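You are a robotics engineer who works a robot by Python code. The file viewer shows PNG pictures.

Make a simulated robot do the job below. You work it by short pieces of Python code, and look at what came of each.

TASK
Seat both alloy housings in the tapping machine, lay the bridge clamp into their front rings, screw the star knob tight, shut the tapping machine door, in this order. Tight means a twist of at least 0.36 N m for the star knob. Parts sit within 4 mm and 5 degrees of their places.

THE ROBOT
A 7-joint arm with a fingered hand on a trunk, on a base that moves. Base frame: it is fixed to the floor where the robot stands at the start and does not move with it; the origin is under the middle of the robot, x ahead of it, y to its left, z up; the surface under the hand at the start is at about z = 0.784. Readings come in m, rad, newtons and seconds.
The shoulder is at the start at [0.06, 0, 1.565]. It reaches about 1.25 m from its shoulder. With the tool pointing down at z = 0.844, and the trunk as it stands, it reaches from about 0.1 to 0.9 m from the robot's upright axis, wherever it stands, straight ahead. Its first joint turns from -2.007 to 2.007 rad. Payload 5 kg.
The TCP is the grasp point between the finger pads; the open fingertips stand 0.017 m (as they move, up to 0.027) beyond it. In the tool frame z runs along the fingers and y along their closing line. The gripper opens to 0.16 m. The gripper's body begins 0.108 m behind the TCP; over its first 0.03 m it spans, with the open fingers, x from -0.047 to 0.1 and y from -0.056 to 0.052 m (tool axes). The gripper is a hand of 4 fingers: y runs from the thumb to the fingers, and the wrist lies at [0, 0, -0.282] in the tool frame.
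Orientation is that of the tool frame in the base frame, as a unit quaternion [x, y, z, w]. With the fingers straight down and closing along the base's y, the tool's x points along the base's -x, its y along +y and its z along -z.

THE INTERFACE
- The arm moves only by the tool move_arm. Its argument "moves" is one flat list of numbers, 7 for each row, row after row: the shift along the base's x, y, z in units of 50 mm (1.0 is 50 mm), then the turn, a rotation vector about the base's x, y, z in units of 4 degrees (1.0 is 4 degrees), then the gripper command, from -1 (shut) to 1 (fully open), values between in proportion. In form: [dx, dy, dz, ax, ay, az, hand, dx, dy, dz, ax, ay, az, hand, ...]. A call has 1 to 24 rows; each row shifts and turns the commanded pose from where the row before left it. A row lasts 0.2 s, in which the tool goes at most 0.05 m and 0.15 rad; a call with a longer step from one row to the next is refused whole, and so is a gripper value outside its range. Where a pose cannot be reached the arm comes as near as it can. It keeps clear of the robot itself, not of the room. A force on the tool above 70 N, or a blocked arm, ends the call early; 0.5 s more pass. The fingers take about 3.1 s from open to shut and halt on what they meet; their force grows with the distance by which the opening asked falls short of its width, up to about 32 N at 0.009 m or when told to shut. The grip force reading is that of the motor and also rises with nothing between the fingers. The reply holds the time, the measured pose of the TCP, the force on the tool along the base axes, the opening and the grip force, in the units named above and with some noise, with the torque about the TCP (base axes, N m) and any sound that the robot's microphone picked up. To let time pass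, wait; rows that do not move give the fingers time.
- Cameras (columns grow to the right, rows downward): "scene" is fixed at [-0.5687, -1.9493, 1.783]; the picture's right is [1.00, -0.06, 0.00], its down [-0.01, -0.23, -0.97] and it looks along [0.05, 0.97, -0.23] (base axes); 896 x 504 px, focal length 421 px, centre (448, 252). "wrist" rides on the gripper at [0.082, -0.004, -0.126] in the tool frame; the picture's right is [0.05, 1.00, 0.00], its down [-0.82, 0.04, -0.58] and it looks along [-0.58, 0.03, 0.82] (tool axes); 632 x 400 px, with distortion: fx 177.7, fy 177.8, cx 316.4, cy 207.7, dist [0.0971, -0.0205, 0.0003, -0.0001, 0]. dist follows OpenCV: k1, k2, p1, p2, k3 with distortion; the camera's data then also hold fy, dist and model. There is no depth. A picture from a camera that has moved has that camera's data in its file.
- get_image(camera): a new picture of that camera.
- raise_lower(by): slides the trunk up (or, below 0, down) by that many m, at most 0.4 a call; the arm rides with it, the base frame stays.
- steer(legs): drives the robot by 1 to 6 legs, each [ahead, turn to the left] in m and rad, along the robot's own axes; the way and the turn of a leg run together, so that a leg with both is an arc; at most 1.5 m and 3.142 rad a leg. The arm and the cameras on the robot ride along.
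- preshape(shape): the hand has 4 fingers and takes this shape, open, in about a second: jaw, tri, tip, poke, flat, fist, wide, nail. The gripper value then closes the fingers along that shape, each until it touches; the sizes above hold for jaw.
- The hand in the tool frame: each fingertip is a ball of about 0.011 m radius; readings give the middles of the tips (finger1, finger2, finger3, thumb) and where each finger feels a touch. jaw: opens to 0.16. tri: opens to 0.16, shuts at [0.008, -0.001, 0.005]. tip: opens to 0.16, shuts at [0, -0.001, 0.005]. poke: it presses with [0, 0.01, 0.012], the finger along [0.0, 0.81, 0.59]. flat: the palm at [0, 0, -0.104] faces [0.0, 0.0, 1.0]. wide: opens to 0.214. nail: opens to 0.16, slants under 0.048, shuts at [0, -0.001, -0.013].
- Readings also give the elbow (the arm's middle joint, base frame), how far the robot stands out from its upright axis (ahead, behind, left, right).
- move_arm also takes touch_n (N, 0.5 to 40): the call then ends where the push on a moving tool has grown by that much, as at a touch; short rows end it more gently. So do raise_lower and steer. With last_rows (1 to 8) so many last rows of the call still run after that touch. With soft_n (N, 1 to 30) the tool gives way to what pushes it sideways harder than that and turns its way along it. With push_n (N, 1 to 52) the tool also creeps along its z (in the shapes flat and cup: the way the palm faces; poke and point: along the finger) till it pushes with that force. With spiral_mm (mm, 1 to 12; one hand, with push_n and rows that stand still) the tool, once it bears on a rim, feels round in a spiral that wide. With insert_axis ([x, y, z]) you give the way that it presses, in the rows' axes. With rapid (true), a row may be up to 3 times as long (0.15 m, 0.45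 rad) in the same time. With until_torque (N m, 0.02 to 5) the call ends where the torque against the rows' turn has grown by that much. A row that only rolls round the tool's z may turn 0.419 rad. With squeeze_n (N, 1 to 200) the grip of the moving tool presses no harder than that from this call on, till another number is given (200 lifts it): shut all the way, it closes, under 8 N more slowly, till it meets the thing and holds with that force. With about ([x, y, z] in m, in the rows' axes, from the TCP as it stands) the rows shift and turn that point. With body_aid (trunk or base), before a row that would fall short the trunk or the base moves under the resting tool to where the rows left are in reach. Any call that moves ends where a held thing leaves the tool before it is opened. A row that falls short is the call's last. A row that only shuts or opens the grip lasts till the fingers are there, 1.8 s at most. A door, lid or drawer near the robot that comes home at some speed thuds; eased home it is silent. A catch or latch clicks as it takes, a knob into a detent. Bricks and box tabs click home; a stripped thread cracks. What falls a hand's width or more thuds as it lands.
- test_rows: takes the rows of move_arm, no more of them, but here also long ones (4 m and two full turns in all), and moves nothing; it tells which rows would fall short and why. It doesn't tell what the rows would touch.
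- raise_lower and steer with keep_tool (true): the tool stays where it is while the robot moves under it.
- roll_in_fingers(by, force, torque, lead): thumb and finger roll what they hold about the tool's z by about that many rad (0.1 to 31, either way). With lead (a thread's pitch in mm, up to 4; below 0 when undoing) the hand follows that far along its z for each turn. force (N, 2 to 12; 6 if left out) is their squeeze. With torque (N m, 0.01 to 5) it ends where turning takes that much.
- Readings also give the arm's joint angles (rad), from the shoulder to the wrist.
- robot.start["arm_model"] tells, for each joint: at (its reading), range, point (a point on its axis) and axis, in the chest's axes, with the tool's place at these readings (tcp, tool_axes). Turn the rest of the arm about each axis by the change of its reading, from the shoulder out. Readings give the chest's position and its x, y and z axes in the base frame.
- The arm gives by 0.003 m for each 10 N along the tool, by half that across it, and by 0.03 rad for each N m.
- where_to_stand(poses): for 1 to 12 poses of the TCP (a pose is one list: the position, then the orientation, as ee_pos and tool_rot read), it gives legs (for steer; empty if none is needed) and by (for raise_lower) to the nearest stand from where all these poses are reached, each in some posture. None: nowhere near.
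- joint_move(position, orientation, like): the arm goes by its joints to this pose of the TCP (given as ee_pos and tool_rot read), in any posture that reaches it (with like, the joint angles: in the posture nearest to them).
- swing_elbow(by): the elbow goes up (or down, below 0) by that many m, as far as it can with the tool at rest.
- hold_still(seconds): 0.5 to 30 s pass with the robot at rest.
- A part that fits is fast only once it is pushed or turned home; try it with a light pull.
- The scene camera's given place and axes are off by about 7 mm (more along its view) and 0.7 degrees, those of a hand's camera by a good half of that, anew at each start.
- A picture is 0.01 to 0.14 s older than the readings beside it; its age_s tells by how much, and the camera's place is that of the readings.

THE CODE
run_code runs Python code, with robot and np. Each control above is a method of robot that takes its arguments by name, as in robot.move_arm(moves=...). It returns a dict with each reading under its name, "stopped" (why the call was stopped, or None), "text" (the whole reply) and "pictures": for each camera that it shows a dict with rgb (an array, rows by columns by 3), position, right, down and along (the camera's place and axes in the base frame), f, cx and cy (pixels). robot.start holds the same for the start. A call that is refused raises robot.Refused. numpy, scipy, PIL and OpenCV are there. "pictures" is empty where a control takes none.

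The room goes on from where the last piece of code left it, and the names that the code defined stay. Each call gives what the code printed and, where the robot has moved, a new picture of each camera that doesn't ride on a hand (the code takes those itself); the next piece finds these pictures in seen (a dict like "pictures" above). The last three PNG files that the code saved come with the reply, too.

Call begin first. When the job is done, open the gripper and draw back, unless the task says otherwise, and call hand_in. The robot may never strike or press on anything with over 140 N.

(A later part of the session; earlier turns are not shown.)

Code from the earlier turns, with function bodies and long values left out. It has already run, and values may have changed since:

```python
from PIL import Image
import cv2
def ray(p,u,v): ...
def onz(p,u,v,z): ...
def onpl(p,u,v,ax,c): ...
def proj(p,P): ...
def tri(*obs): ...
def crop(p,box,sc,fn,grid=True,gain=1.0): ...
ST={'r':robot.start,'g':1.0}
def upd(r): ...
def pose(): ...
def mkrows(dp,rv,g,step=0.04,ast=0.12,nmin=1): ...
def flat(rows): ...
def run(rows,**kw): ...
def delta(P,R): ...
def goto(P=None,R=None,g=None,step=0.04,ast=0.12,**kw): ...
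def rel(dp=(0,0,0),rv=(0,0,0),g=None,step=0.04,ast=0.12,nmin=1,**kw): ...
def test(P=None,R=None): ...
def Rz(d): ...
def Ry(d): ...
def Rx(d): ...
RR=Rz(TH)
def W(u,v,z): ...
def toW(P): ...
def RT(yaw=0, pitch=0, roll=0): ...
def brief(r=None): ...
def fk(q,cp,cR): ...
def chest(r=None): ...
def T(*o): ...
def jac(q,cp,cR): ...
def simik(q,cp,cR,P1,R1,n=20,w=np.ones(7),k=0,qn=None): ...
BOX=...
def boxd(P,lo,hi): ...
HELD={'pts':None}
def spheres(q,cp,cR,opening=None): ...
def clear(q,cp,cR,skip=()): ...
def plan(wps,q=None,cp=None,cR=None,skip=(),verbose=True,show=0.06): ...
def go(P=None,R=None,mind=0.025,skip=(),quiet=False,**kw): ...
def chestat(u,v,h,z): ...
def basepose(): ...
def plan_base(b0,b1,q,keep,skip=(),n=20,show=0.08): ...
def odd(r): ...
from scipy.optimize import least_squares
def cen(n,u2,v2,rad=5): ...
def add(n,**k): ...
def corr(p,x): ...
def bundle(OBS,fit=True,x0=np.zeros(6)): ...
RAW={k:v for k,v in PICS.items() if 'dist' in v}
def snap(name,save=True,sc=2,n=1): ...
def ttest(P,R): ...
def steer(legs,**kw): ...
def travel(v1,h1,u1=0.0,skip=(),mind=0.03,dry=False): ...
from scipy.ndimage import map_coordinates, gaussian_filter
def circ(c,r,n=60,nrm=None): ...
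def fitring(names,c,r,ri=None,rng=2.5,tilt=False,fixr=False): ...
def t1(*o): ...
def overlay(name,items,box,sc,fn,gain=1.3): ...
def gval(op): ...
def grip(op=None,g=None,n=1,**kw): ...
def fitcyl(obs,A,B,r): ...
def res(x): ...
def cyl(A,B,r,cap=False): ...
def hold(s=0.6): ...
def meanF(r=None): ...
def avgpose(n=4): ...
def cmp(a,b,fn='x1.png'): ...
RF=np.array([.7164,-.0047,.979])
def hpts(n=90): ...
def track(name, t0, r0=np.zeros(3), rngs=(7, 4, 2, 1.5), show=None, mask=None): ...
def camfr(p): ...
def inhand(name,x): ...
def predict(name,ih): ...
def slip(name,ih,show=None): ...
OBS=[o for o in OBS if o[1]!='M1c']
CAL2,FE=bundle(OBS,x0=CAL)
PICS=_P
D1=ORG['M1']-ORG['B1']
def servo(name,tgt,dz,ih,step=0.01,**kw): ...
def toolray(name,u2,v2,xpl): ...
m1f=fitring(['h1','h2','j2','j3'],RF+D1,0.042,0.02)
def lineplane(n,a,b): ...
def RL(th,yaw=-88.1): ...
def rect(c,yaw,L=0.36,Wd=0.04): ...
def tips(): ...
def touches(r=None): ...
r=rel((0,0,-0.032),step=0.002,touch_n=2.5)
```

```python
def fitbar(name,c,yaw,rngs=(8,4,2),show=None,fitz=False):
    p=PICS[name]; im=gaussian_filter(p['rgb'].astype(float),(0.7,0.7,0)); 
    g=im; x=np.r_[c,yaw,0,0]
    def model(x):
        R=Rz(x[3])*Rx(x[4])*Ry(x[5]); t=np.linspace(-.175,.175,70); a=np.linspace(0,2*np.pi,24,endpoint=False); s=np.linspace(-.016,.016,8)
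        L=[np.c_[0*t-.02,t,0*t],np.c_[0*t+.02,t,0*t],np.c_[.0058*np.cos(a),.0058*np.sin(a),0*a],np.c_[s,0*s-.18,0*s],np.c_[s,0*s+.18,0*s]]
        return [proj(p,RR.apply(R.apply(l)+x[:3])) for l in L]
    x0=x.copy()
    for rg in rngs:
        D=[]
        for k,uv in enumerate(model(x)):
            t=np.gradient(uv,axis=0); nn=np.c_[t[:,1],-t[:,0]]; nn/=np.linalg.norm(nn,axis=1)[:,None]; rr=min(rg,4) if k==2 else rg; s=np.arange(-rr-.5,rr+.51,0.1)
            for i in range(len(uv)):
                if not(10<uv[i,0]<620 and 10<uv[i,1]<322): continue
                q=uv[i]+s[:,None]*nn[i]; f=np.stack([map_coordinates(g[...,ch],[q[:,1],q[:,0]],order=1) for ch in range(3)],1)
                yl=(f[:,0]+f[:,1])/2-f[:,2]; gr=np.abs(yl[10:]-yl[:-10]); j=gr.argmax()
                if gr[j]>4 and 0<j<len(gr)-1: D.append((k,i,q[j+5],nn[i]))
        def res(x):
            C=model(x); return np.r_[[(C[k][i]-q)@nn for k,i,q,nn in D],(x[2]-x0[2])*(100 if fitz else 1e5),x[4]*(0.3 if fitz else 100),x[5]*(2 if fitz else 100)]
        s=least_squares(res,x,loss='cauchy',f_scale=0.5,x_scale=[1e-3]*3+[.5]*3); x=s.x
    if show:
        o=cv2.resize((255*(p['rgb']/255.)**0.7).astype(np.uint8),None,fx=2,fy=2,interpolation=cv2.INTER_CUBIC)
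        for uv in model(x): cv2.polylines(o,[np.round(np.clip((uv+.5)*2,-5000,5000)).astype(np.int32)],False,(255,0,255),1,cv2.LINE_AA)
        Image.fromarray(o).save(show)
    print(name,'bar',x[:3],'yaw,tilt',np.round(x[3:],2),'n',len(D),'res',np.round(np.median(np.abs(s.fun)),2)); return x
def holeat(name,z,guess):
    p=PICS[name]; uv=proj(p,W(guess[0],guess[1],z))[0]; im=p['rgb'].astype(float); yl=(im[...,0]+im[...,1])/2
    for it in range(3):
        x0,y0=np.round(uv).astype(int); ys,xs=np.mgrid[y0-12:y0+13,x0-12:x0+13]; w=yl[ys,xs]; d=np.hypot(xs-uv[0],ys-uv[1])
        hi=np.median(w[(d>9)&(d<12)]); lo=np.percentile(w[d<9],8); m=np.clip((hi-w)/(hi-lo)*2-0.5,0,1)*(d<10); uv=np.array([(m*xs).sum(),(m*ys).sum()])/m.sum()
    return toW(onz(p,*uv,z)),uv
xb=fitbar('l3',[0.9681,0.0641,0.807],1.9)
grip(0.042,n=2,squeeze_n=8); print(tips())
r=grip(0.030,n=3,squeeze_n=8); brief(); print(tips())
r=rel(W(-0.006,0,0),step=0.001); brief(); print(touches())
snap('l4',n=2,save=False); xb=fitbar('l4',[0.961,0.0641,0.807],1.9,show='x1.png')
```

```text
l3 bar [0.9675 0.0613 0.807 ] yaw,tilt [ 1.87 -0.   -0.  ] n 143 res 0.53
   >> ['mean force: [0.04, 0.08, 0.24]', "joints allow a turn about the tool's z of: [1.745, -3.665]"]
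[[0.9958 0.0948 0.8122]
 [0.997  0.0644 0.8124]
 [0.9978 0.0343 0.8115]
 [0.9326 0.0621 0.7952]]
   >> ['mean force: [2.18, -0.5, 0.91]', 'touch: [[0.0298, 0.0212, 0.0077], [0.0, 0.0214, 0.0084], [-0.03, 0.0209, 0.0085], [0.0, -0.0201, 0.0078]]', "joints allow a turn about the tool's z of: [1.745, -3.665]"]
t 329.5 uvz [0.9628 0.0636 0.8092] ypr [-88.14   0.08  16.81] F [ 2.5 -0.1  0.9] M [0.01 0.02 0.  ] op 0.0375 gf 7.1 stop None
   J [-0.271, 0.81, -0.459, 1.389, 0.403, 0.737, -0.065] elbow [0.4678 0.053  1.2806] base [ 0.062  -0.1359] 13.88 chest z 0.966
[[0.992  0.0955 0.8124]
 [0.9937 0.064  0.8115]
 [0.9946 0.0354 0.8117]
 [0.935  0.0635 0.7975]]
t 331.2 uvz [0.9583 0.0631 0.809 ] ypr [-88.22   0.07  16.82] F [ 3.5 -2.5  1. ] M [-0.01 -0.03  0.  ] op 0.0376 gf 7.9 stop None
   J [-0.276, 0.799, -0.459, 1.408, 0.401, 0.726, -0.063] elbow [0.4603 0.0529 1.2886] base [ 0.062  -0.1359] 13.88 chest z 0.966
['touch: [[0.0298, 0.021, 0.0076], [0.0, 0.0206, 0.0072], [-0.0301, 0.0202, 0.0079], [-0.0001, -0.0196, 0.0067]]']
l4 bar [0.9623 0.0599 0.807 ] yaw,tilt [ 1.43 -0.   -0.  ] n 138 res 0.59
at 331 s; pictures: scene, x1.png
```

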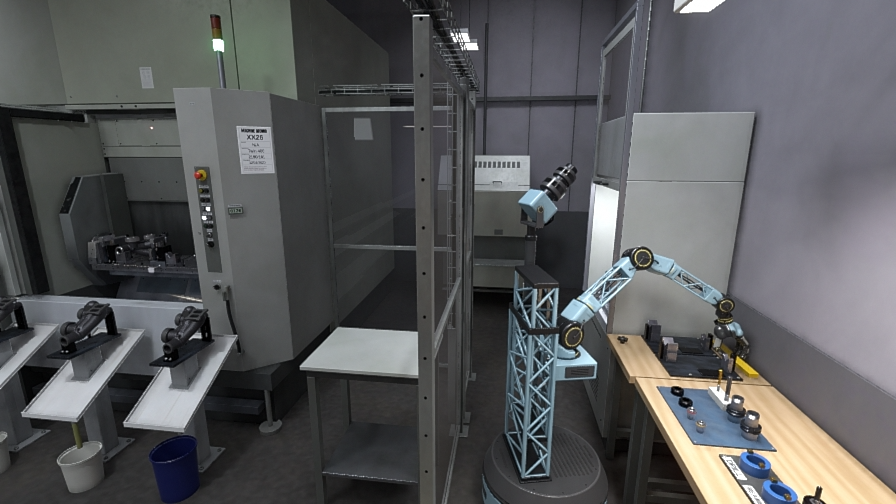

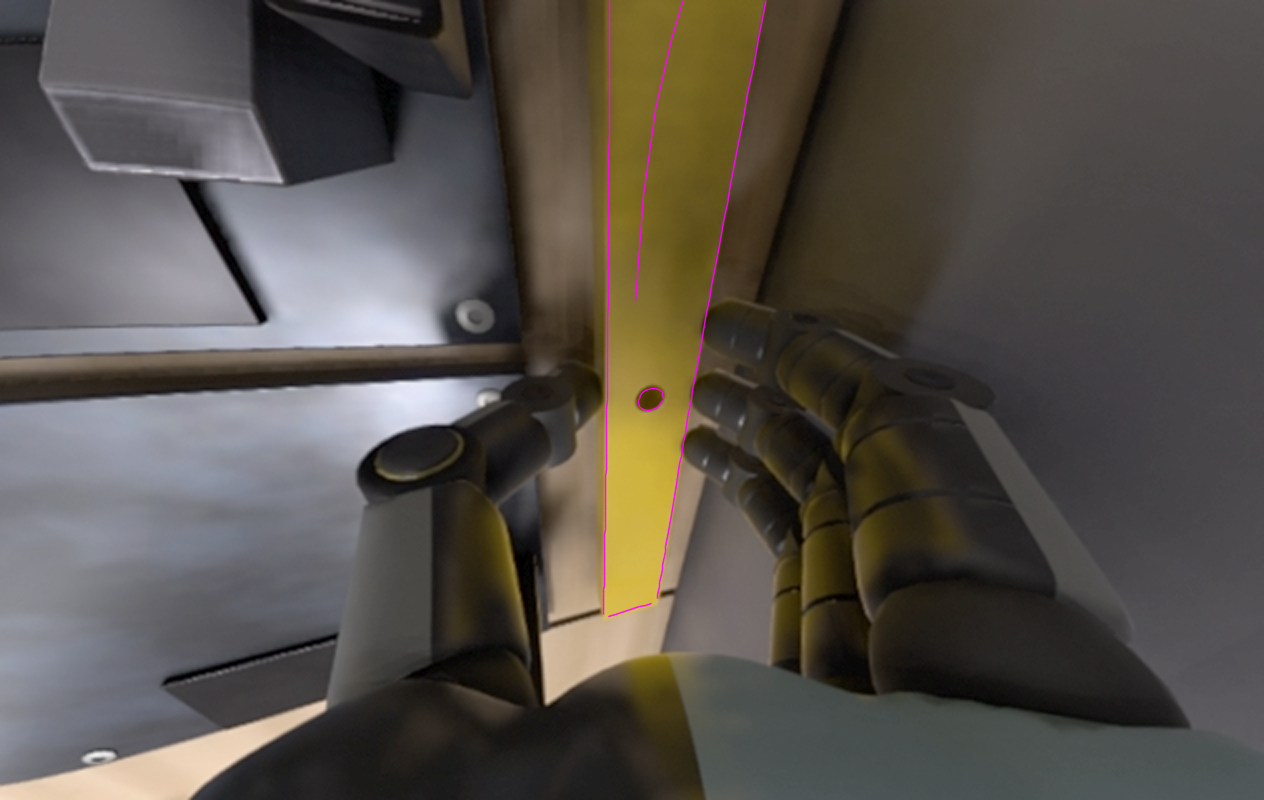

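```python
r=rel(W(-0.006,0,0),step=0.001); brief()
grip(0.045,n=2)
print(holeat if False else '',tips())
snap('l5',save=False); xb=fitbar('l5',[0.956,0.061,0.807],1.5)
r=goto(W(xb[0]-0.002,0.062,0.8085),RL(10,-88.7),step=0.001,ast=0.015,touch_n=3); brief(); print(touches(),tips())
if not r['stopped']:
    r=grip(0.030,n=3,squeeze_n=8); 
    r=rel(W(-0.008,0,0),step=0.001); brief(); print(touches(),tips())
    grip(0.045,n=2)
    snap('l6',n=2,save=False); xb=fitbar('l6',[0.948,0.061,0.807],1.5,show='x1.png')
```

```text
t 333.0 uvz [0.9526 0.0649 0.8092] ypr [-88.06   0.08  16.98] F [ 2.6 -1.1  1.9] M [-0.   -0.04  0.03] op 0.0376 gf 8.3 stop None
   J [-0.283, 0.789, -0.459, 1.429, 0.4, 0.716, -0.063] elbow [0.4565 0.0522 1.292 ] base [ 0.062  -0.1359] 13.88 chest z 0.966
   >> ['mean force: [2.23, -1.19, 1.36]', 'touch: [-, -, -, [0.0, -0.0416, 0.0069]]', "joints allow a turn about the tool's z of: [1.571, -3.665]"]
 [[0.9852 0.0964 0.8121]
 [0.985  0.0665 0.8123]
 [0.9876 0.0361 0.8114]
 [0.9235 0.0645 0.7974]]
l5 bar [0.9573 0.06   0.807 ] yaw,tilt [ 1.43 -0.   -0.  ] n 138 res 0.5
STOPPED: stopped in row 8: the force on the tool changed by as much as was asked; the commanded pose now lies on the row's line, as far along as the tool got
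t 336.9 uvz [0.9549 0.061  0.8103] ypr [-88.4    0.    10.51] F [2.5 0.8 2.4] M [-0.01  0.09  0.  ] op 0.0444 gf 0.0 stop stopped in row 8: the force on the tool changed by as much as was asked; the commanded pose now lies on the row's line, as far along as the tool got
   J [-0.248, 0.841, -0.456, 1.307, 0.387, 0.897, -0.04] elbow [0.4774 0.0487 1.2688] base [ 0.062  -0.1359] 13.88 chest z 0.966
['touch: [-, -, -, [-0.0001, -0.0448, 0.0097]]'] [[0.9874 0.0919 0.8093]
 [0.987  0.062  0.8096]
 [0.9893 0.0315 0.8085]
 [0.9208 0.06   0.8004]]
at 337 s; pictures: scene
```

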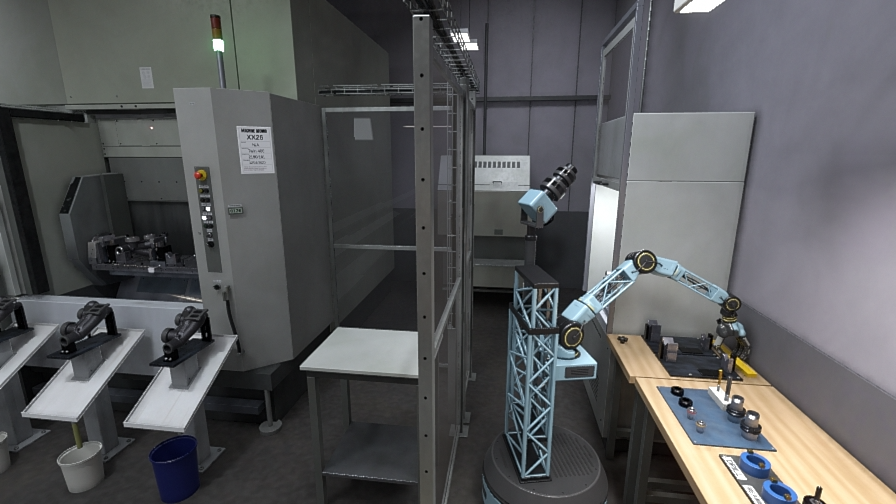

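```python
rel(W(0.001,0,0.001))
grip(0.041,n=2,squeeze_n=8); brief(); print(tips())
r=goto(W(0.957,0.0615,0.8065),RL(5,-88.6),step=0.001,ast=0.012,touch_n=3); brief(); print(touches(),tips())
snap('l6',n=2,save=False); xb=fitbar('l6',[0.957,0.061,0.807],1.5,show='x1.png')
```

```text
>> ['mean force: [0.61, 0.04, 0.68]', 'touch: [-, -, -, [-0.0008, -0.0218, 0.0063]]', "joints allow a turn about the tool's z of: [2.269, -3.665]"]
t 338.2 uvz [0.9548 0.0606 0.8091] ypr [-88.57   0.14  10.68] F [ 0.2  0.9 -0.3] M [ 0.02  0.01 -0.03] op 0.0409 gf 0.1 stop None
   J [-0.248, 0.838, -0.454, 1.318, 0.387, 0.883, -0.044] elbow [0.481  0.0484 1.2705] base [ 0.062  -0.1359] 13.88 chest z 0.9659
[[0.9854 0.0906 0.8095]
 [0.9858 0.0606 0.8089]
 [0.9865 0.0313 0.809 ]
 [0.9242 0.0596 0.7986]]
STOPPED: stopped in row 8: the force on the tool changed by as much as was asked; the commanded pose now lies on the row's line, as far along as the tool got
t 340.3 uvz [0.9572 0.0627 0.8078] ypr [-88.54   0.21   7.01] F [-1.7  0.4 -0.5] M [-0.01 -0.    0.01] op 0.041 gf 0.1 stop stopped in row 8: the force on the tool changed by as much as was asked; the commanded pose now lies on the row's line, as far along as the tool got
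   J [-0.227, 0.878, -0.449, 1.232, 0.38, 0.991, -0.028] elbow [0.491  0.0486 1.2534] base [ 0.062  -0.1359] 13.88 chest z 0.966
['touch: [-, -, [-0.031, 0.0733, -0.0506], [-0.0007, -0.0228, 0.0059]]'] [[0.9877 0.0928 0.8062]
 [0.9885 0.0634 0.8053]
 [0.9888 0.0334 0.8058]
 [0.9243 0.0622 0.8002]]
l6 bar [0.9569 0.0611 0.807 ] yaw,tilt [ 1.5 -0.  -0. ] n 142 res 0.56
at 340 s; pictures: scene, x1.png
```

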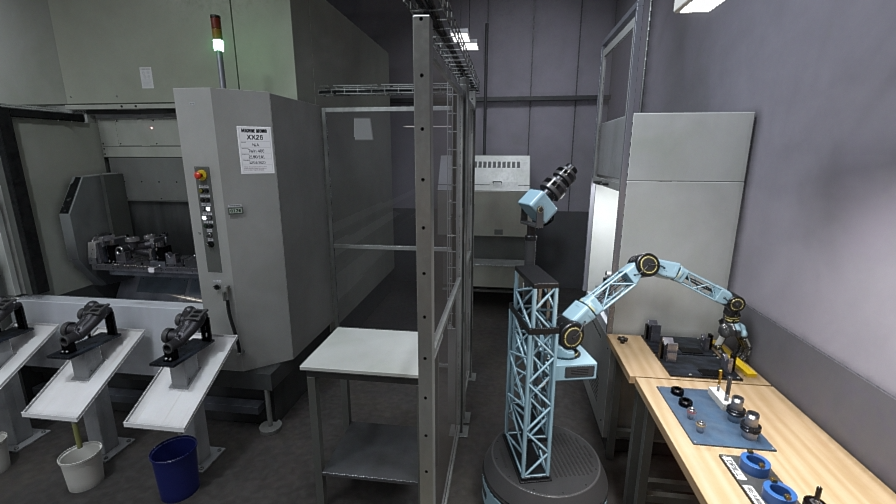

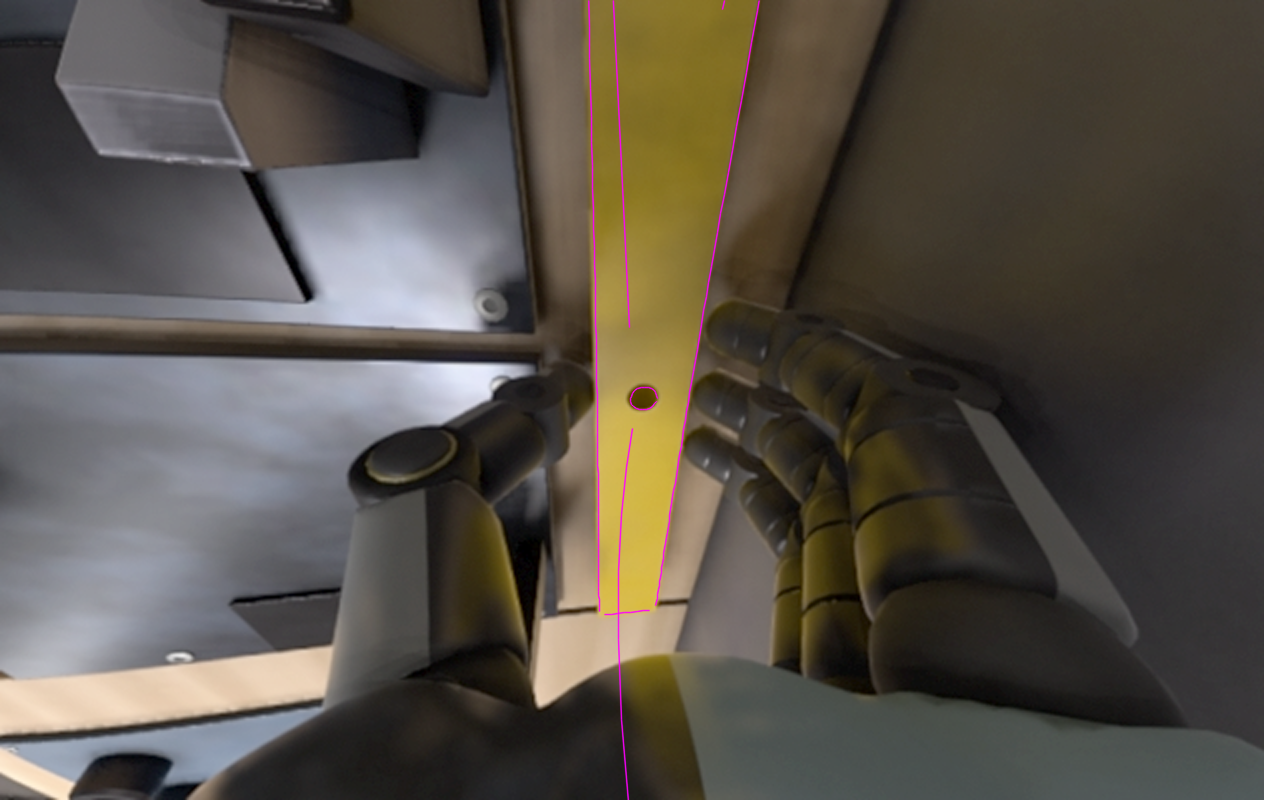

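```python
rel(W(-0.0008,0,0),RR.apply([0,-0.005,0]))
r=rel((0,0,-0.003),step=0.001,touch_n=3); brief(); print(touches(),tips())
grip(0.030,n=2,squeeze_n=10); r=grip(g=-1,n=3,squeeze_n=200); brief(); print(tips())
snap('l7',n=2,save=False); xb0=fitbar('l7',[0.957,0.061,0.807],1.5); print(holeat('l7',0.807,xb0))
r=rel(W(-0.002,0,0.012),step=0.002); r=hold(0.8); brief(); print(meanF(),touches())
snap('l8',n=2,save=False); cmp('l7','l8')
```

```text
t 341.9 uvz [0.9559 0.0624 0.8049] ypr [-88.46  -0.01   6.76] F [-1.  -0.3 -0.2] M [-0.04  0.03 -0.01] op 0.041 gf 0.1 stop None
   J [-0.223, 0.88, -0.445, 1.232, 0.382, 0.995, -0.028] elbow [0.4944 0.0469 1.2547] base [ 0.062  -0.1359] 13.88 chest z 0.966
['touch: [-, -, -, [0.0004, -0.0212, 0.0034]]'] [[0.9864 0.0925 0.8033]
 [0.9872 0.0632 0.8023]
 [0.9876 0.0332 0.8026]
 [0.9234 0.0615 0.7975]]
   >> ['mean force: [-1.19, 0.08, 0.44]', 'touch: [[0.0296, 0.0191, 0.0053], [0.0003, 0.0195, 0.0043], [-0.0298, 0.0188, 0.0044], [-0.0001, -0.0215, 0.0048]]', "joints allow a turn about the tool's z of: [2.967, -3.665]"]
   >> ['mean force: [-1.7, 0.18, 0.35]', 'touch: [[0.0303, 0.0196, 0.005], [-0.0002, 0.0183, 0.0054], [-0.0306, 0.0189, 0.0054], [0.0001, -0.0216, 0.0038]]', "joints allow a turn about the tool's z of: [2.967, -3.665]"]
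t 344.0 uvz [0.956  0.0623 0.805 ] ypr [-88.37   0.01   6.59] F [-1.7 -0.3 -0.7] M [-0.02  0.08  0.  ] op 0.0366 gf 31.7 stop None
   J [-0.223, 0.881, -0.445, 1.232, 0.382, 0.995, -0.028] elbow [0.4937 0.0457 1.2547] base [ 0.062  -0.1359] 13.88 chest z 0.966
[[0.9823 0.0937 0.8022]
 [0.9834 0.0635 0.8022]
 [0.9838 0.0334 0.8024]
 [0.9258 0.0613 0.7993]]
l7 bar [0.9548 0.0606 0.807 ] yaw,tilt [ 1.72 -0.   -0.  ] n 145 res 0.66
(array([0.9549, 0.0609, 0.807 ]), array([322.3175, 200.447 ]))
t 346.7 uvz [0.9544 0.0625 0.8162] ypr [-88.37   0.09   6.68] F [ 0.3 -0.6 -7.1] M [ 0.   -0.01  0.02] op 0.0366 gf 31.6 stop None
   J [-0.227, 0.864, -0.447, 1.236, 0.377, 1.004, -0.024] elbow [0.4888 0.0459 1.2596] base [ 0.062  -0.1359] 13.88 chest z 0.966
[-0.2392  0.0746 -7.62  ] ['touch: [[0.0299, 0.0187, 0.0048], [-0.0007, 0.0195, 0.0057], [-0.0303, 0.0187, 0.0044], [-0.0007, -0.0205, 0.0041]]']
at 347 s; pictures: scene, x1.png
```

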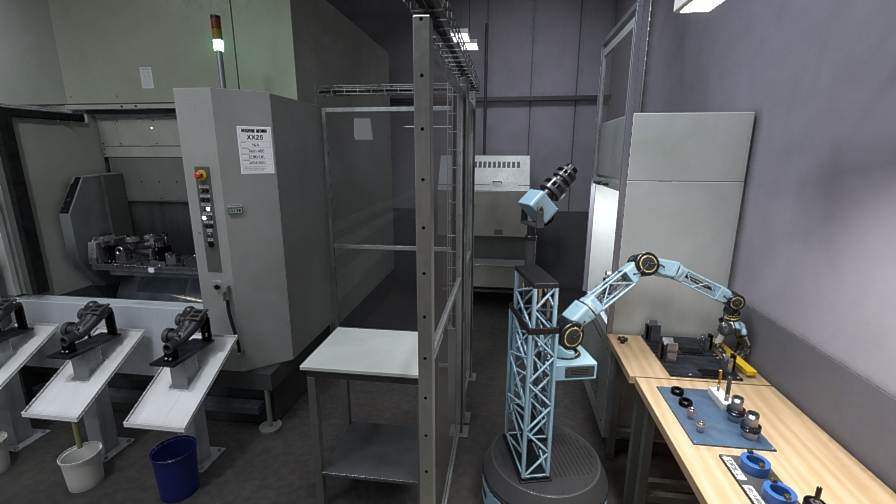

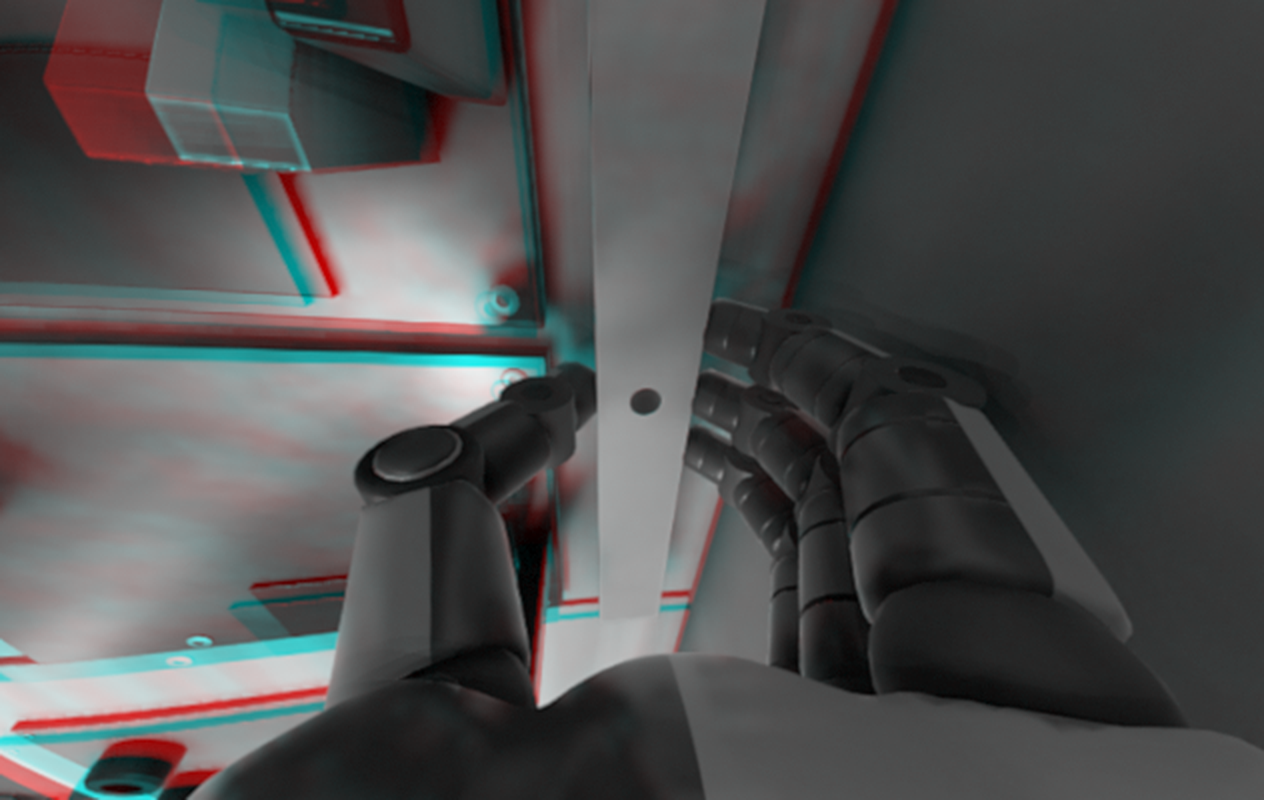

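```python
P7,R7=PICS['l7']['ee']
HELDB=[(R7.inv().apply(W(0.955-0.03*t,0.061+t,0.796)-P7),0.022) for t in np.linspace(-0.17,0.17,11)]
r=rel(W(-0.004,0,0.05),step=0.006,touch_n=5); r=rel(W(-0.01,0,0.07),step=0.012); brief()
HELD['pts']=HELDB
go(W(0.72,0.02,1.03),RL(6.6),step=0.025)
steer([[-0.06,0]],keep_tool=True); brief()
b=basepose(); rad=0.475
go(W(b[0]+rad*np.cos(np.radians(b[2])),b[1]+rad*np.sin(np.radians(b[2])),1.08),RL(6.6,-82),step=0.025)
snap('l9',n=2,save=False); cmp('l7','l9')
travel(0.52,30,dry=True)
```

```text
t 350.8 uvz [0.9398 0.0631 0.9362] ypr [-88.37   0.09   6.68] F [ 0.   0.4 -7.5] M [-0.02  0.02 -0.01] op 0.0367 gf 32.1 stop None
   J [-0.237, 0.747, -0.466, 1.175, 0.321, 1.173, 0.012] elbow [0.4533 0.033  1.3072] base [ 0.062  -0.1359] 13.88 chest z 0.9659
t 353.2 uvz [0.7208 0.0206 1.032 ] ypr [-88.53  -0.02   6.91] F [ 0.5  0.5 -9. ] M [-0.08  0.03  0.  ] op 0.0366 gf 31.8 stop None
   J [-0.468, 0.229, -0.55, 1.759, 0.115, 1.07, 0.106] elbow [ 0.246  -0.0422  1.4438] base [ 0.062  -0.1359] 13.88 chest z 0.966
   >> ['touch: [[0.0303, 0.0182, 0.005], [-0.0002, 0.0186, 0.0052], [-0.0298, 0.0187, 0.0049], [0.0007, -0.0212, 0.0042]]']
t 355.0 uvz [0.7207 0.0201 1.0317] ypr [-88.53   0.     6.59] F [ 0.1 -1.6 -8.6] M [-0.02 -0.01  0.  ] op 0.0366 gf 32.0 stop None
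   J [-0.405, 0.354, -0.529, 1.597, 0.178, 1.124, 0.065] elbow [ 0.2387 -0.0281  1.4199] base [-0.001  -0.1529] 14.16 chest z 0.9659
t 357.7 uvz [ 0.4692 -0.0344  1.0772] ypr [-82.36   0.11   6.82] F [ 0.1  0.3 -7.5] M [-0.02  0.02 -0.03] op 0.0366 gf 32.0 stop None
   J [-0.471, -0.232, -0.382, 2.107, -0.126, 1.138, 0.251] elbow [ 0.0125 -0.1998  1.4612] base [-0.0008 -0.1528] 14.16 chest z 0.9658
 base [-0.   -0.15 89.93  0.97] tcp [0.    0.328 1.077] q [-0.47 -0.23 -0.38  2.11 -0.13  1.14  0.25] elb [ 0.05 -0.15  1.46] {('fing', 'mR'): 0.069, ('held', 'mR'): 0.073}
 base [ 0.    0.52 89.93  0.97] tcp [0.001 1.    1.077] q [-0.47 -0.23 -0.38  2.11 -0.13  1.14  0.25] elb [0.05 0.52 1.46] {}
 base [ 0.    0.52 30.    0.97] tcp [0.416 0.76  1.077] q [-0.47 -0.23 -0.38  2.11 -0.13  1.14  0.25] elb [0.02 0.48 1.46] {('held', 'mh1'): 0.032, ('fing', 'mh2'): 0.073, ('held', 'mh2'): 0.075}
at 358 s; pictures: scene, x1.png
```

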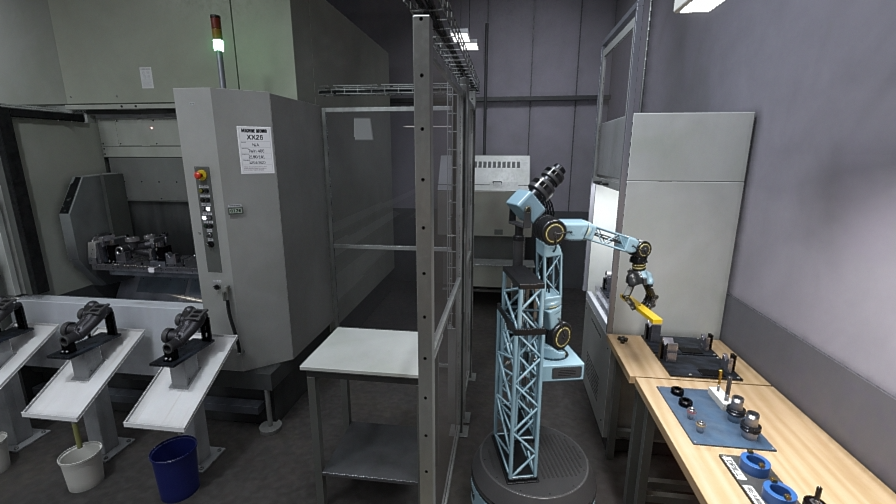

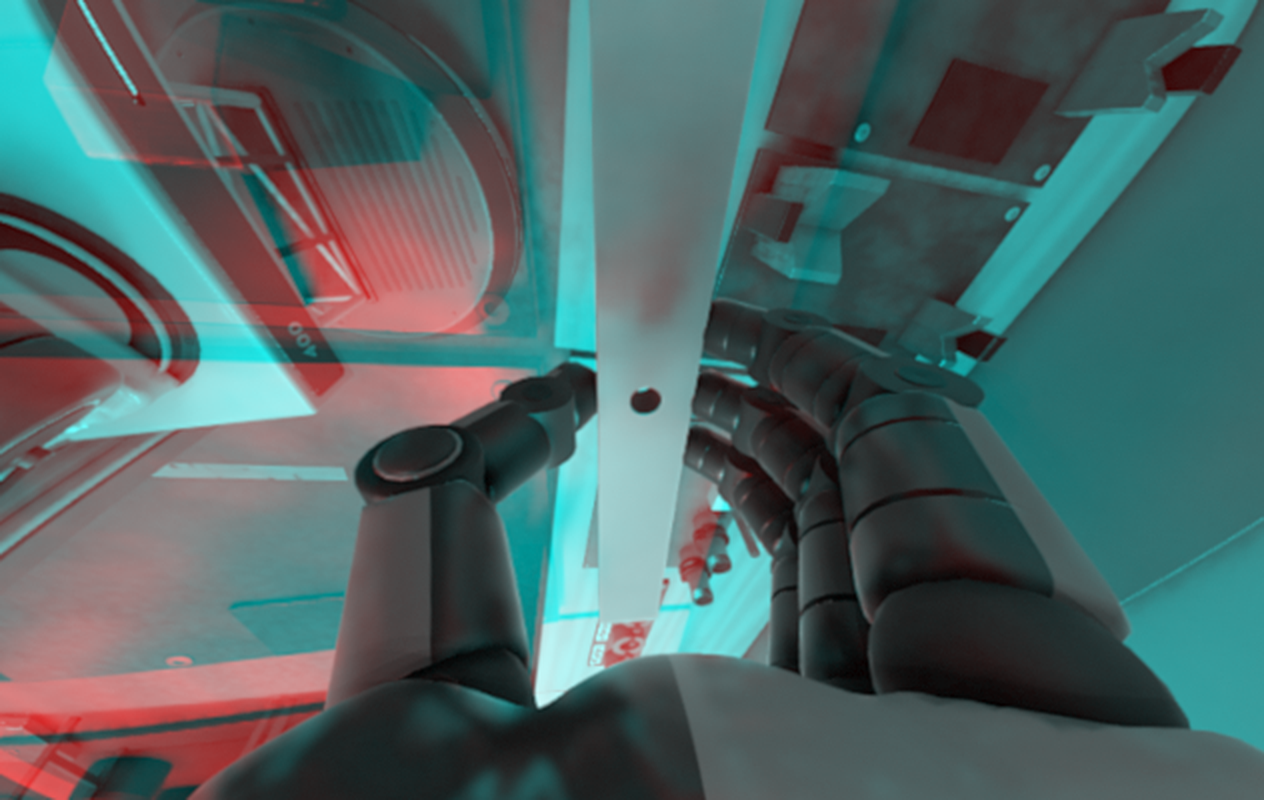

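```python
travel(0.52,34)
go(W(0.47,0.76,1.125),RL(6.6,-90),step=0.02)
go(W(0.585,0.75,1.125),RL(6.6,-90),step=0.015,mind=0.012)
snap('m1',n=3)
overlay('m1',[('p',[FE[k] for k in FE if k[0] in 'Ms']),('c',m1f[:3],.042),('c',m1f[:3],.02)],(0,0,632,400),2,'x1.png')
```

```text
base [-0.   -0.15 89.93  0.97] tcp [0.    0.328 1.077] q [-0.47 -0.23 -0.38  2.11 -0.13  1.14  0.25] elb [ 0.05 -0.15  1.46] {('fing', 'mR'): 0.069, ('held', 'mR'): 0.073}
 base [ 0.    0.52 89.93  0.97] tcp [0.001 1.    1.077] q [-0.47 -0.23 -0.38  2.11 -0.13  1.14  0.25] elb [0.05 0.52 1.46] {}
 base [ 0.    0.52 34.    0.97] tcp [0.399 0.788 1.077] q [-0.47 -0.23 -0.38  2.11 -0.13  1.14  0.25] elb [0.03 0.48 1.46] {('held', 'mh1'): 0.038, ('held', 'mh2'): 0.075}
   >> ['touch: [[0.0303, 0.0188, 0.0052], [-0.0001, 0.0186, 0.0046], [-0.0296, 0.0191, 0.0051], [-0.0005, -0.0213, 0.0041]]']
   >> ['touch: [[0.0298, 0.0187, 0.0049], [0.0001, 0.0189, 0.006], [-0.0304, 0.0187, 0.0054], [-0.0001, -0.0213, 0.0035]]']
   >> ['touch: [[0.0298, 0.0193, 0.0048], [-0.0003, 0.0203, 0.0048], [-0.0296, 0.019, 0.0051], [-0.0003, -0.0206, 0.0044]]']
t 368.4 uvz [0.3973 0.7952 1.0778] ypr [-62.26   0.15   6.69] F [-0.5  0.3 -7.4] M [-0.02 -0.   -0.02] op 0.0357 gf 32.2 stop None
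   J [-0.471, -0.232, -0.38, 2.105, -0.124, 1.14, 0.251] elbow [0.0278 0.4812 1.4585] base [0.0016 0.5229] 34.33 chest z 0.9657
t 369.9 uvz [0.47   0.7602 1.1258] ypr [-90.15  -0.15   6.34] F [-0.6  0.2 -7.4] M [ 0.01 -0.01 -0.01] op 0.0356 gf 31.4 stop None
   J [-0.349, -0.141, -0.417, 1.925, -0.117, 1.25, 0.564] elbow [0.0449 0.5278 1.4645] base [0.0016 0.5229] 34.45 chest z 0.9656
t 371.9 uvz [0.5858 0.749  1.1253] ypr [-89.99  -0.1    6.75] F [-0.3  0.5 -7.7] M [ 0.02 -0.04  0.01] op 0.0356 gf 31.9 stop None
   J [-0.25, 0.08, -0.518, 1.716, 0.003, 1.244, 0.328] elbow [0.1169 0.6025 1.4587] base [0.0016 0.5229] 34.45 chest z 0.9657
at 372 s; pictures: scene, m1.png, x1.png
```

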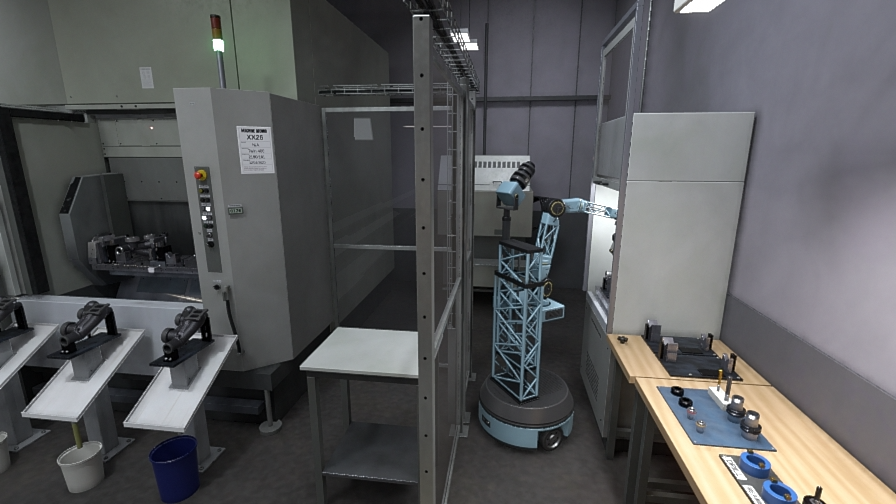

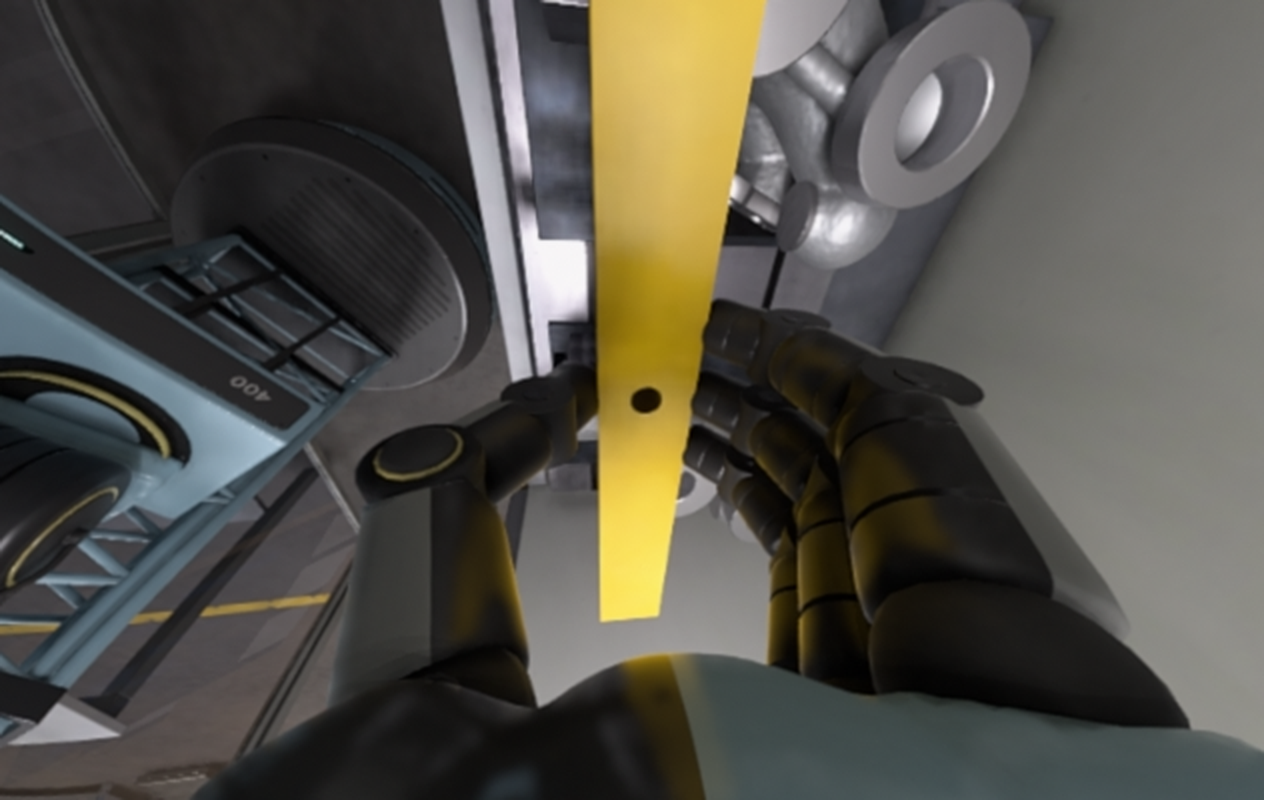

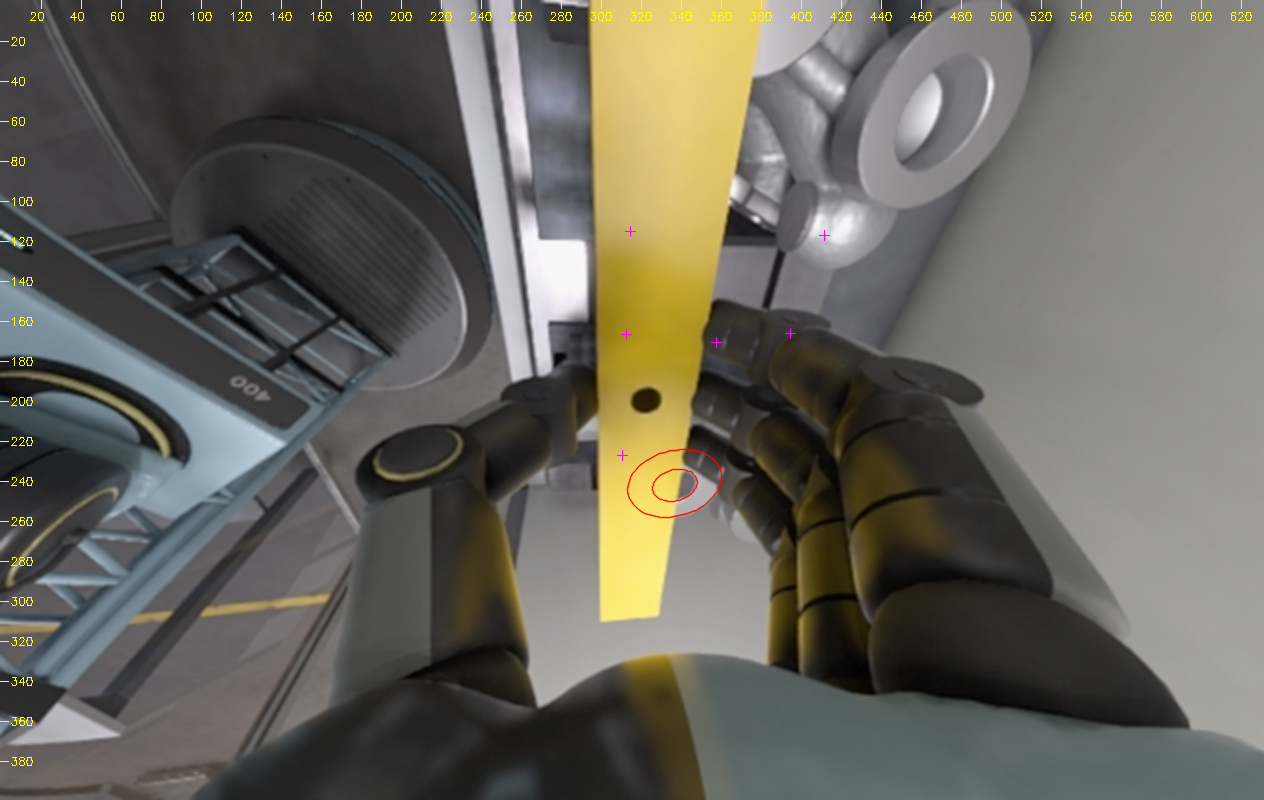

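```python
go(W(0.68,0.75,1.125),RL(6.6,-90),step=0.015,mind=0.012); snap('m2',n=3)
_P=PICS; PICS=RAW
def addraw(n,**k):
    for f,uv in k.items(): OBS.append((n,f,uv[0]/2-.25,uv[1]/2-.25))
def addb(n,rad,**k):
    for f,uv in k.items(): OBS.append((n,f,*cen(n,*uv,rad=rad)))
addb('k1',6,B1d=(636,285),B2c=(680,287),B2d=(919,294)); addb('k2',6,B1c=(547,275),B1d=(783,288),B2c=(827,290),B2d=(1075,296))
addb('k3',7,B1a=(882,194),B1c=(606,287)); addb('k3',4,B1d=(662,454),B2c=(670,475)); addb('k4',8,B1c=(598,205)); addb('k4',4,B2c=(697,398))
addb('l1',8,B2c=(517,261),B1d=(524,327)); addb('l2',10,B2c=(459,291)); addb('l2',8,B1d=(475,370)); addb('l3',12,B2c=(460,316))
addraw('l1',B1a=(228,602)); addraw('l2',B1a=(121,699)); addraw('l3',B1a=(88,758))
for n,uv in dict(k1=(637.5,367.5),k2=(766.5,370),k3=(604.5,478),k4=(629,408),l1=(643.5,325.5),l2=(628.5,368),l3=(652,398),e1=(697.9,489.9),e2=(491.5,435.5),e3=(859.5,269.5)).items(): addraw(n,hole=uv)
add('h1',M1a=(533,189),M1d=(702,392),M2a=(859,206),M2b=(1077,211),stud=(1023,314)); add('h2',M1a=(447,249),M1d=(631,423),M2a=(744,269),M2c=(708,426))
add('j1',M1b=(409,175),M2a=(534,186),M2d=(705,389),stud=(391,282)); add('j2',M1b=(545,188),M1d=(561,383),M2a=(661,197),stud=(643,296)); add('i0',B1b=(553,266),B2a=(579,241),B2d=(860,275))
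def bundle(OBS,x0=np.zeros(6),sp=0.0007,sr=0.0015):
    F=sorted({o[1] for o in OBS}); N=sorted({o[0] for o in OBS})
    X0=np.array([tri(*[(PICS[o[0]],o[2],o[3]) for o in OBS if o[1]==f])[0] for f in F])
    by={n:([F.index(o[1]) for o in OBS if o[0]==n],np.array([o[2:] for o in OBS if o[0]==n])) for n in N}
    def res(x):
        X=x[6:6+3*len(F)].reshape(-1,3); D=x[6+3*len(F):].reshape(-1,6)
        r=np.vstack([(proj(corr(PICS[n],x[:6]+D[i]),X[by[n][0]])-by[n][1])/0.2 for i,n in enumerate(N)])
        return np.r_[r.ravel(),x[:3]/0.004,x[3:6]/0.007,(D/([sp]*3+[sr]*3)).ravel()]
    s=least_squares(res,np.r_[x0,X0.ravel(),np.zeros(6*len(N))],loss='soft_l1',x_scale=1e-3,max_nfev=30)
    sd=np.sqrt(np.diag(np.linalg.inv(s.jac.T@s.jac)))
    D=s.x[6+3*len(F):].reshape(-1,6)
    print('cam',s.x[:6],'sd',sd[:6],'rms px',0.2*np.sqrt(np.mean(s.fun[:2*len(OBS)]**2)),'pose dev',D.std(0))
    return s.x[:6],{f:toW(s.x[6+3*i:9+3*i]) for i,f in enumerate(F)},{n:D[i] for i,n in enumerate(N)}
CAL3,FE3,DD=bundle(OBS,x0=CAL2); PICS=_P
for f,X in FE3.items(): print(f,X)
```

```text
t 373.7 uvz [0.6795 0.7504 1.1237] ypr [-89.99  -0.1    6.75] F [-0.3 -0.1 -8.1] M [-0.02 -0.02 -0.02] op 0.0356 gf 31.8 stop None
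   J [-0.131, 0.279, -0.536, 1.491, 0.122, 1.297, 0.19] elbow [0.1924 0.6581 1.4363] base [0.0016 0.5229] 34.45 chest z 0.9657
cam [-0.0055  0.0002 -0.0004 -0.0043  0.0015  0.0023] sd [0.0004 0.0009 0.0012 0.001  0.0012 0.0015] rms px 0.19441076189363438 pose dev [0.0004 0.0004 0.0003 0.0008 0.0008 0.0007]
B1a [ 0.6913 -0.1337  0.7919]
B1b [0.6922 0.0582 0.7925]
B1c [ 0.8965 -0.1337  0.7928]
B1d [0.8968 0.0589 0.7919]
B2a [0.6917 0.0952 0.7906]
B2c [0.897  0.0949 0.7918]
B2d [0.8969 0.2874 0.7924]
M1a [0.6084 0.4712 0.8516]
M1b [0.6084 0.6632 0.8509]
M1d [0.8129 0.6634 0.852 ]
M2a [0.608  0.771  0.8518]
M2b [0.6084 0.9635 0.8529]
M2c [0.8128 0.7711 0.8531]
M2d [0.8146 0.9638 0.852 ]
hole [0.9672 0.0634 0.8071]
stud [0.6336 0.7494 1.07  ]
at 374 s; pictures: scene, m2.png
```

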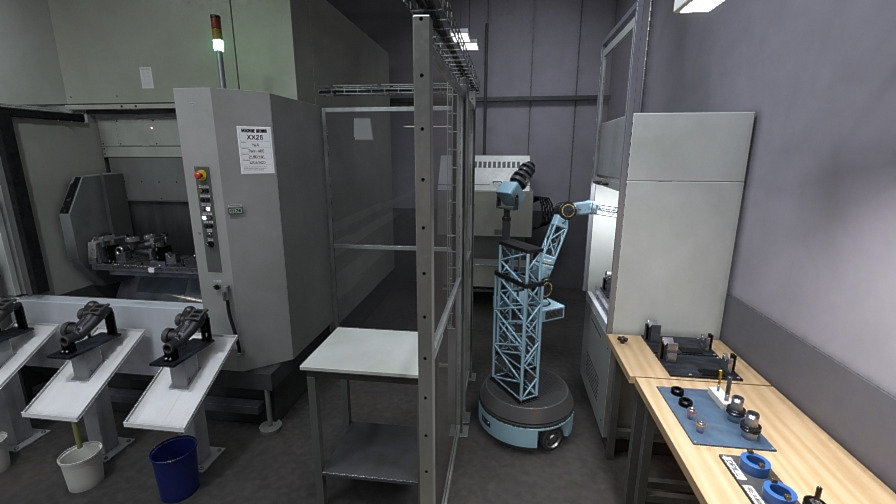

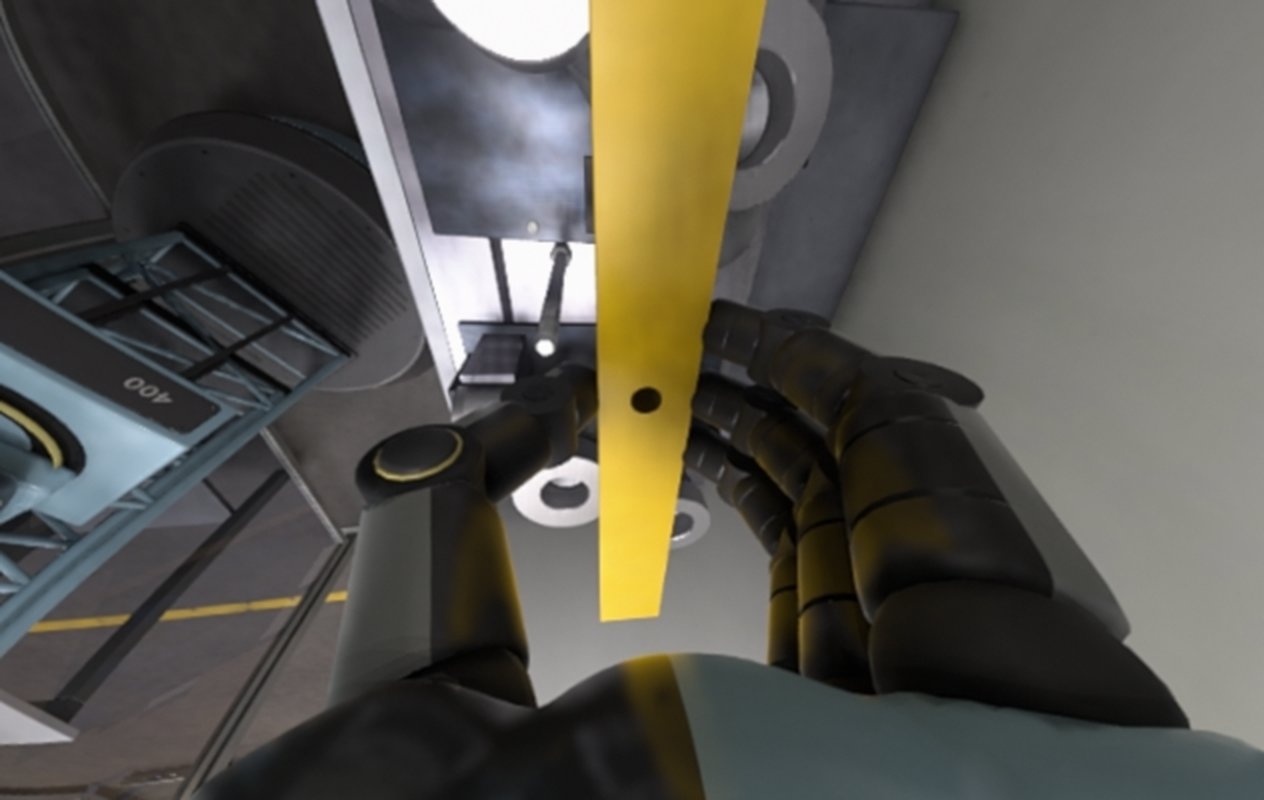

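```python
CAL=CAL3; FE=FE3
for k in RAW:
    ee=PICS[k].get('ee'); PICS[k]=corr(RAW[k],CAL)
    if ee is not None: PICS[k]['ee']=ee
for n in ('l1','l2','l3'): print(n,holeat(n,0.8071,[0.9672,0.0634])[0])
h7,uv7=holeat('l7',0.8071,[0.955,0.062]); print(h7,uv7)
xb0=fitbar('l7',h7,1.7); xb1=fitbar('l7',h7,1.7,fitz=True)
c,Rc=camfr(PICS['l7']); HOLEc=Rc.inv().apply(h7-c); BARc=Rc.inv()*Rz(xb0[3])
def barpred(n):
    c,Rc=camfr(PICS[n]); return c+Rc.apply(HOLEc),Rc*BARc
for n in ('m1','m2'):
    h,Rb=barpred(n); print(n,'pred',h,Rb.as_euler('ZXY',degrees=True),holeat(n,h[2],h)); fitbar(n,h,0,fitz=True)
u,v=cen('m2',545,347,rad=5); print('stud',u,v,toW(onz(PICS['m2'],u,v,1.070)),'bolt',toW(onz(PICS['m2'],*cen('m2',532,228),0.8518)))
m1f=fitring(['h1','h2','j1','j2','j3'],RF+D1,0.042,0.02); m2f=fitring(['j1','j2','j3'],RF+D1+[0,.299,0],0.042,0.02)
crop(PICS['m2'],(240,100,370,280),6,'x1.png')
```

```text
l1 [0.9671 0.0637 0.8071]
l2 [0.9676 0.0631 0.8071]
l3 [0.9668 0.0638 0.8071]
[0.9545 0.0629 0.8071] [322.3175 200.447 ]
l7 bar [0.9547 0.0625 0.8071] yaw,tilt [ 1.73 -0.   -0.  ] n 143 res 0.28
l7 bar [0.9544 0.0632 0.8081] yaw,tilt [ 1.78  0.13 -0.03] n 143 res 0.21
m1 pred [0.5845 0.7498 1.1283] [ 0.4161  0.2349 -0.1745] (array([0.5846, 0.7506, 1.1283]), array([322.5618, 199.6527]))
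m1 bar [0.5847 0.7508 1.1287] yaw,tilt [ 0.44  0.22 -0.04] n 142 res 0.2
m2 pred [0.6791 0.7509 1.1273] [ 0.4853  0.1758 -0.0275] (array([0.6794, 0.7517, 1.1273]), array([322.7829, 199.6249]))
m2 bar [0.6794 0.7515 1.127 ] yaw,tilt [ 0.53  0.11 -0.04] n 144 res 0.21
stud 272.0934691549822 173.25120449941988 [0.6338 0.7487 1.07  ] bolt [0.6082 0.7696 0.8518]
ring [0.6348 0.599  1.034 ] r [0.0424 0.0207] tilt [-0. -0.] n 482 med res 0.35
ring [0.6338 0.9005 1.0339] r [0.0425 0.0208] tilt [0. 0.] n 278 med res 0.23
at 374 s; pictures: x1.png
```

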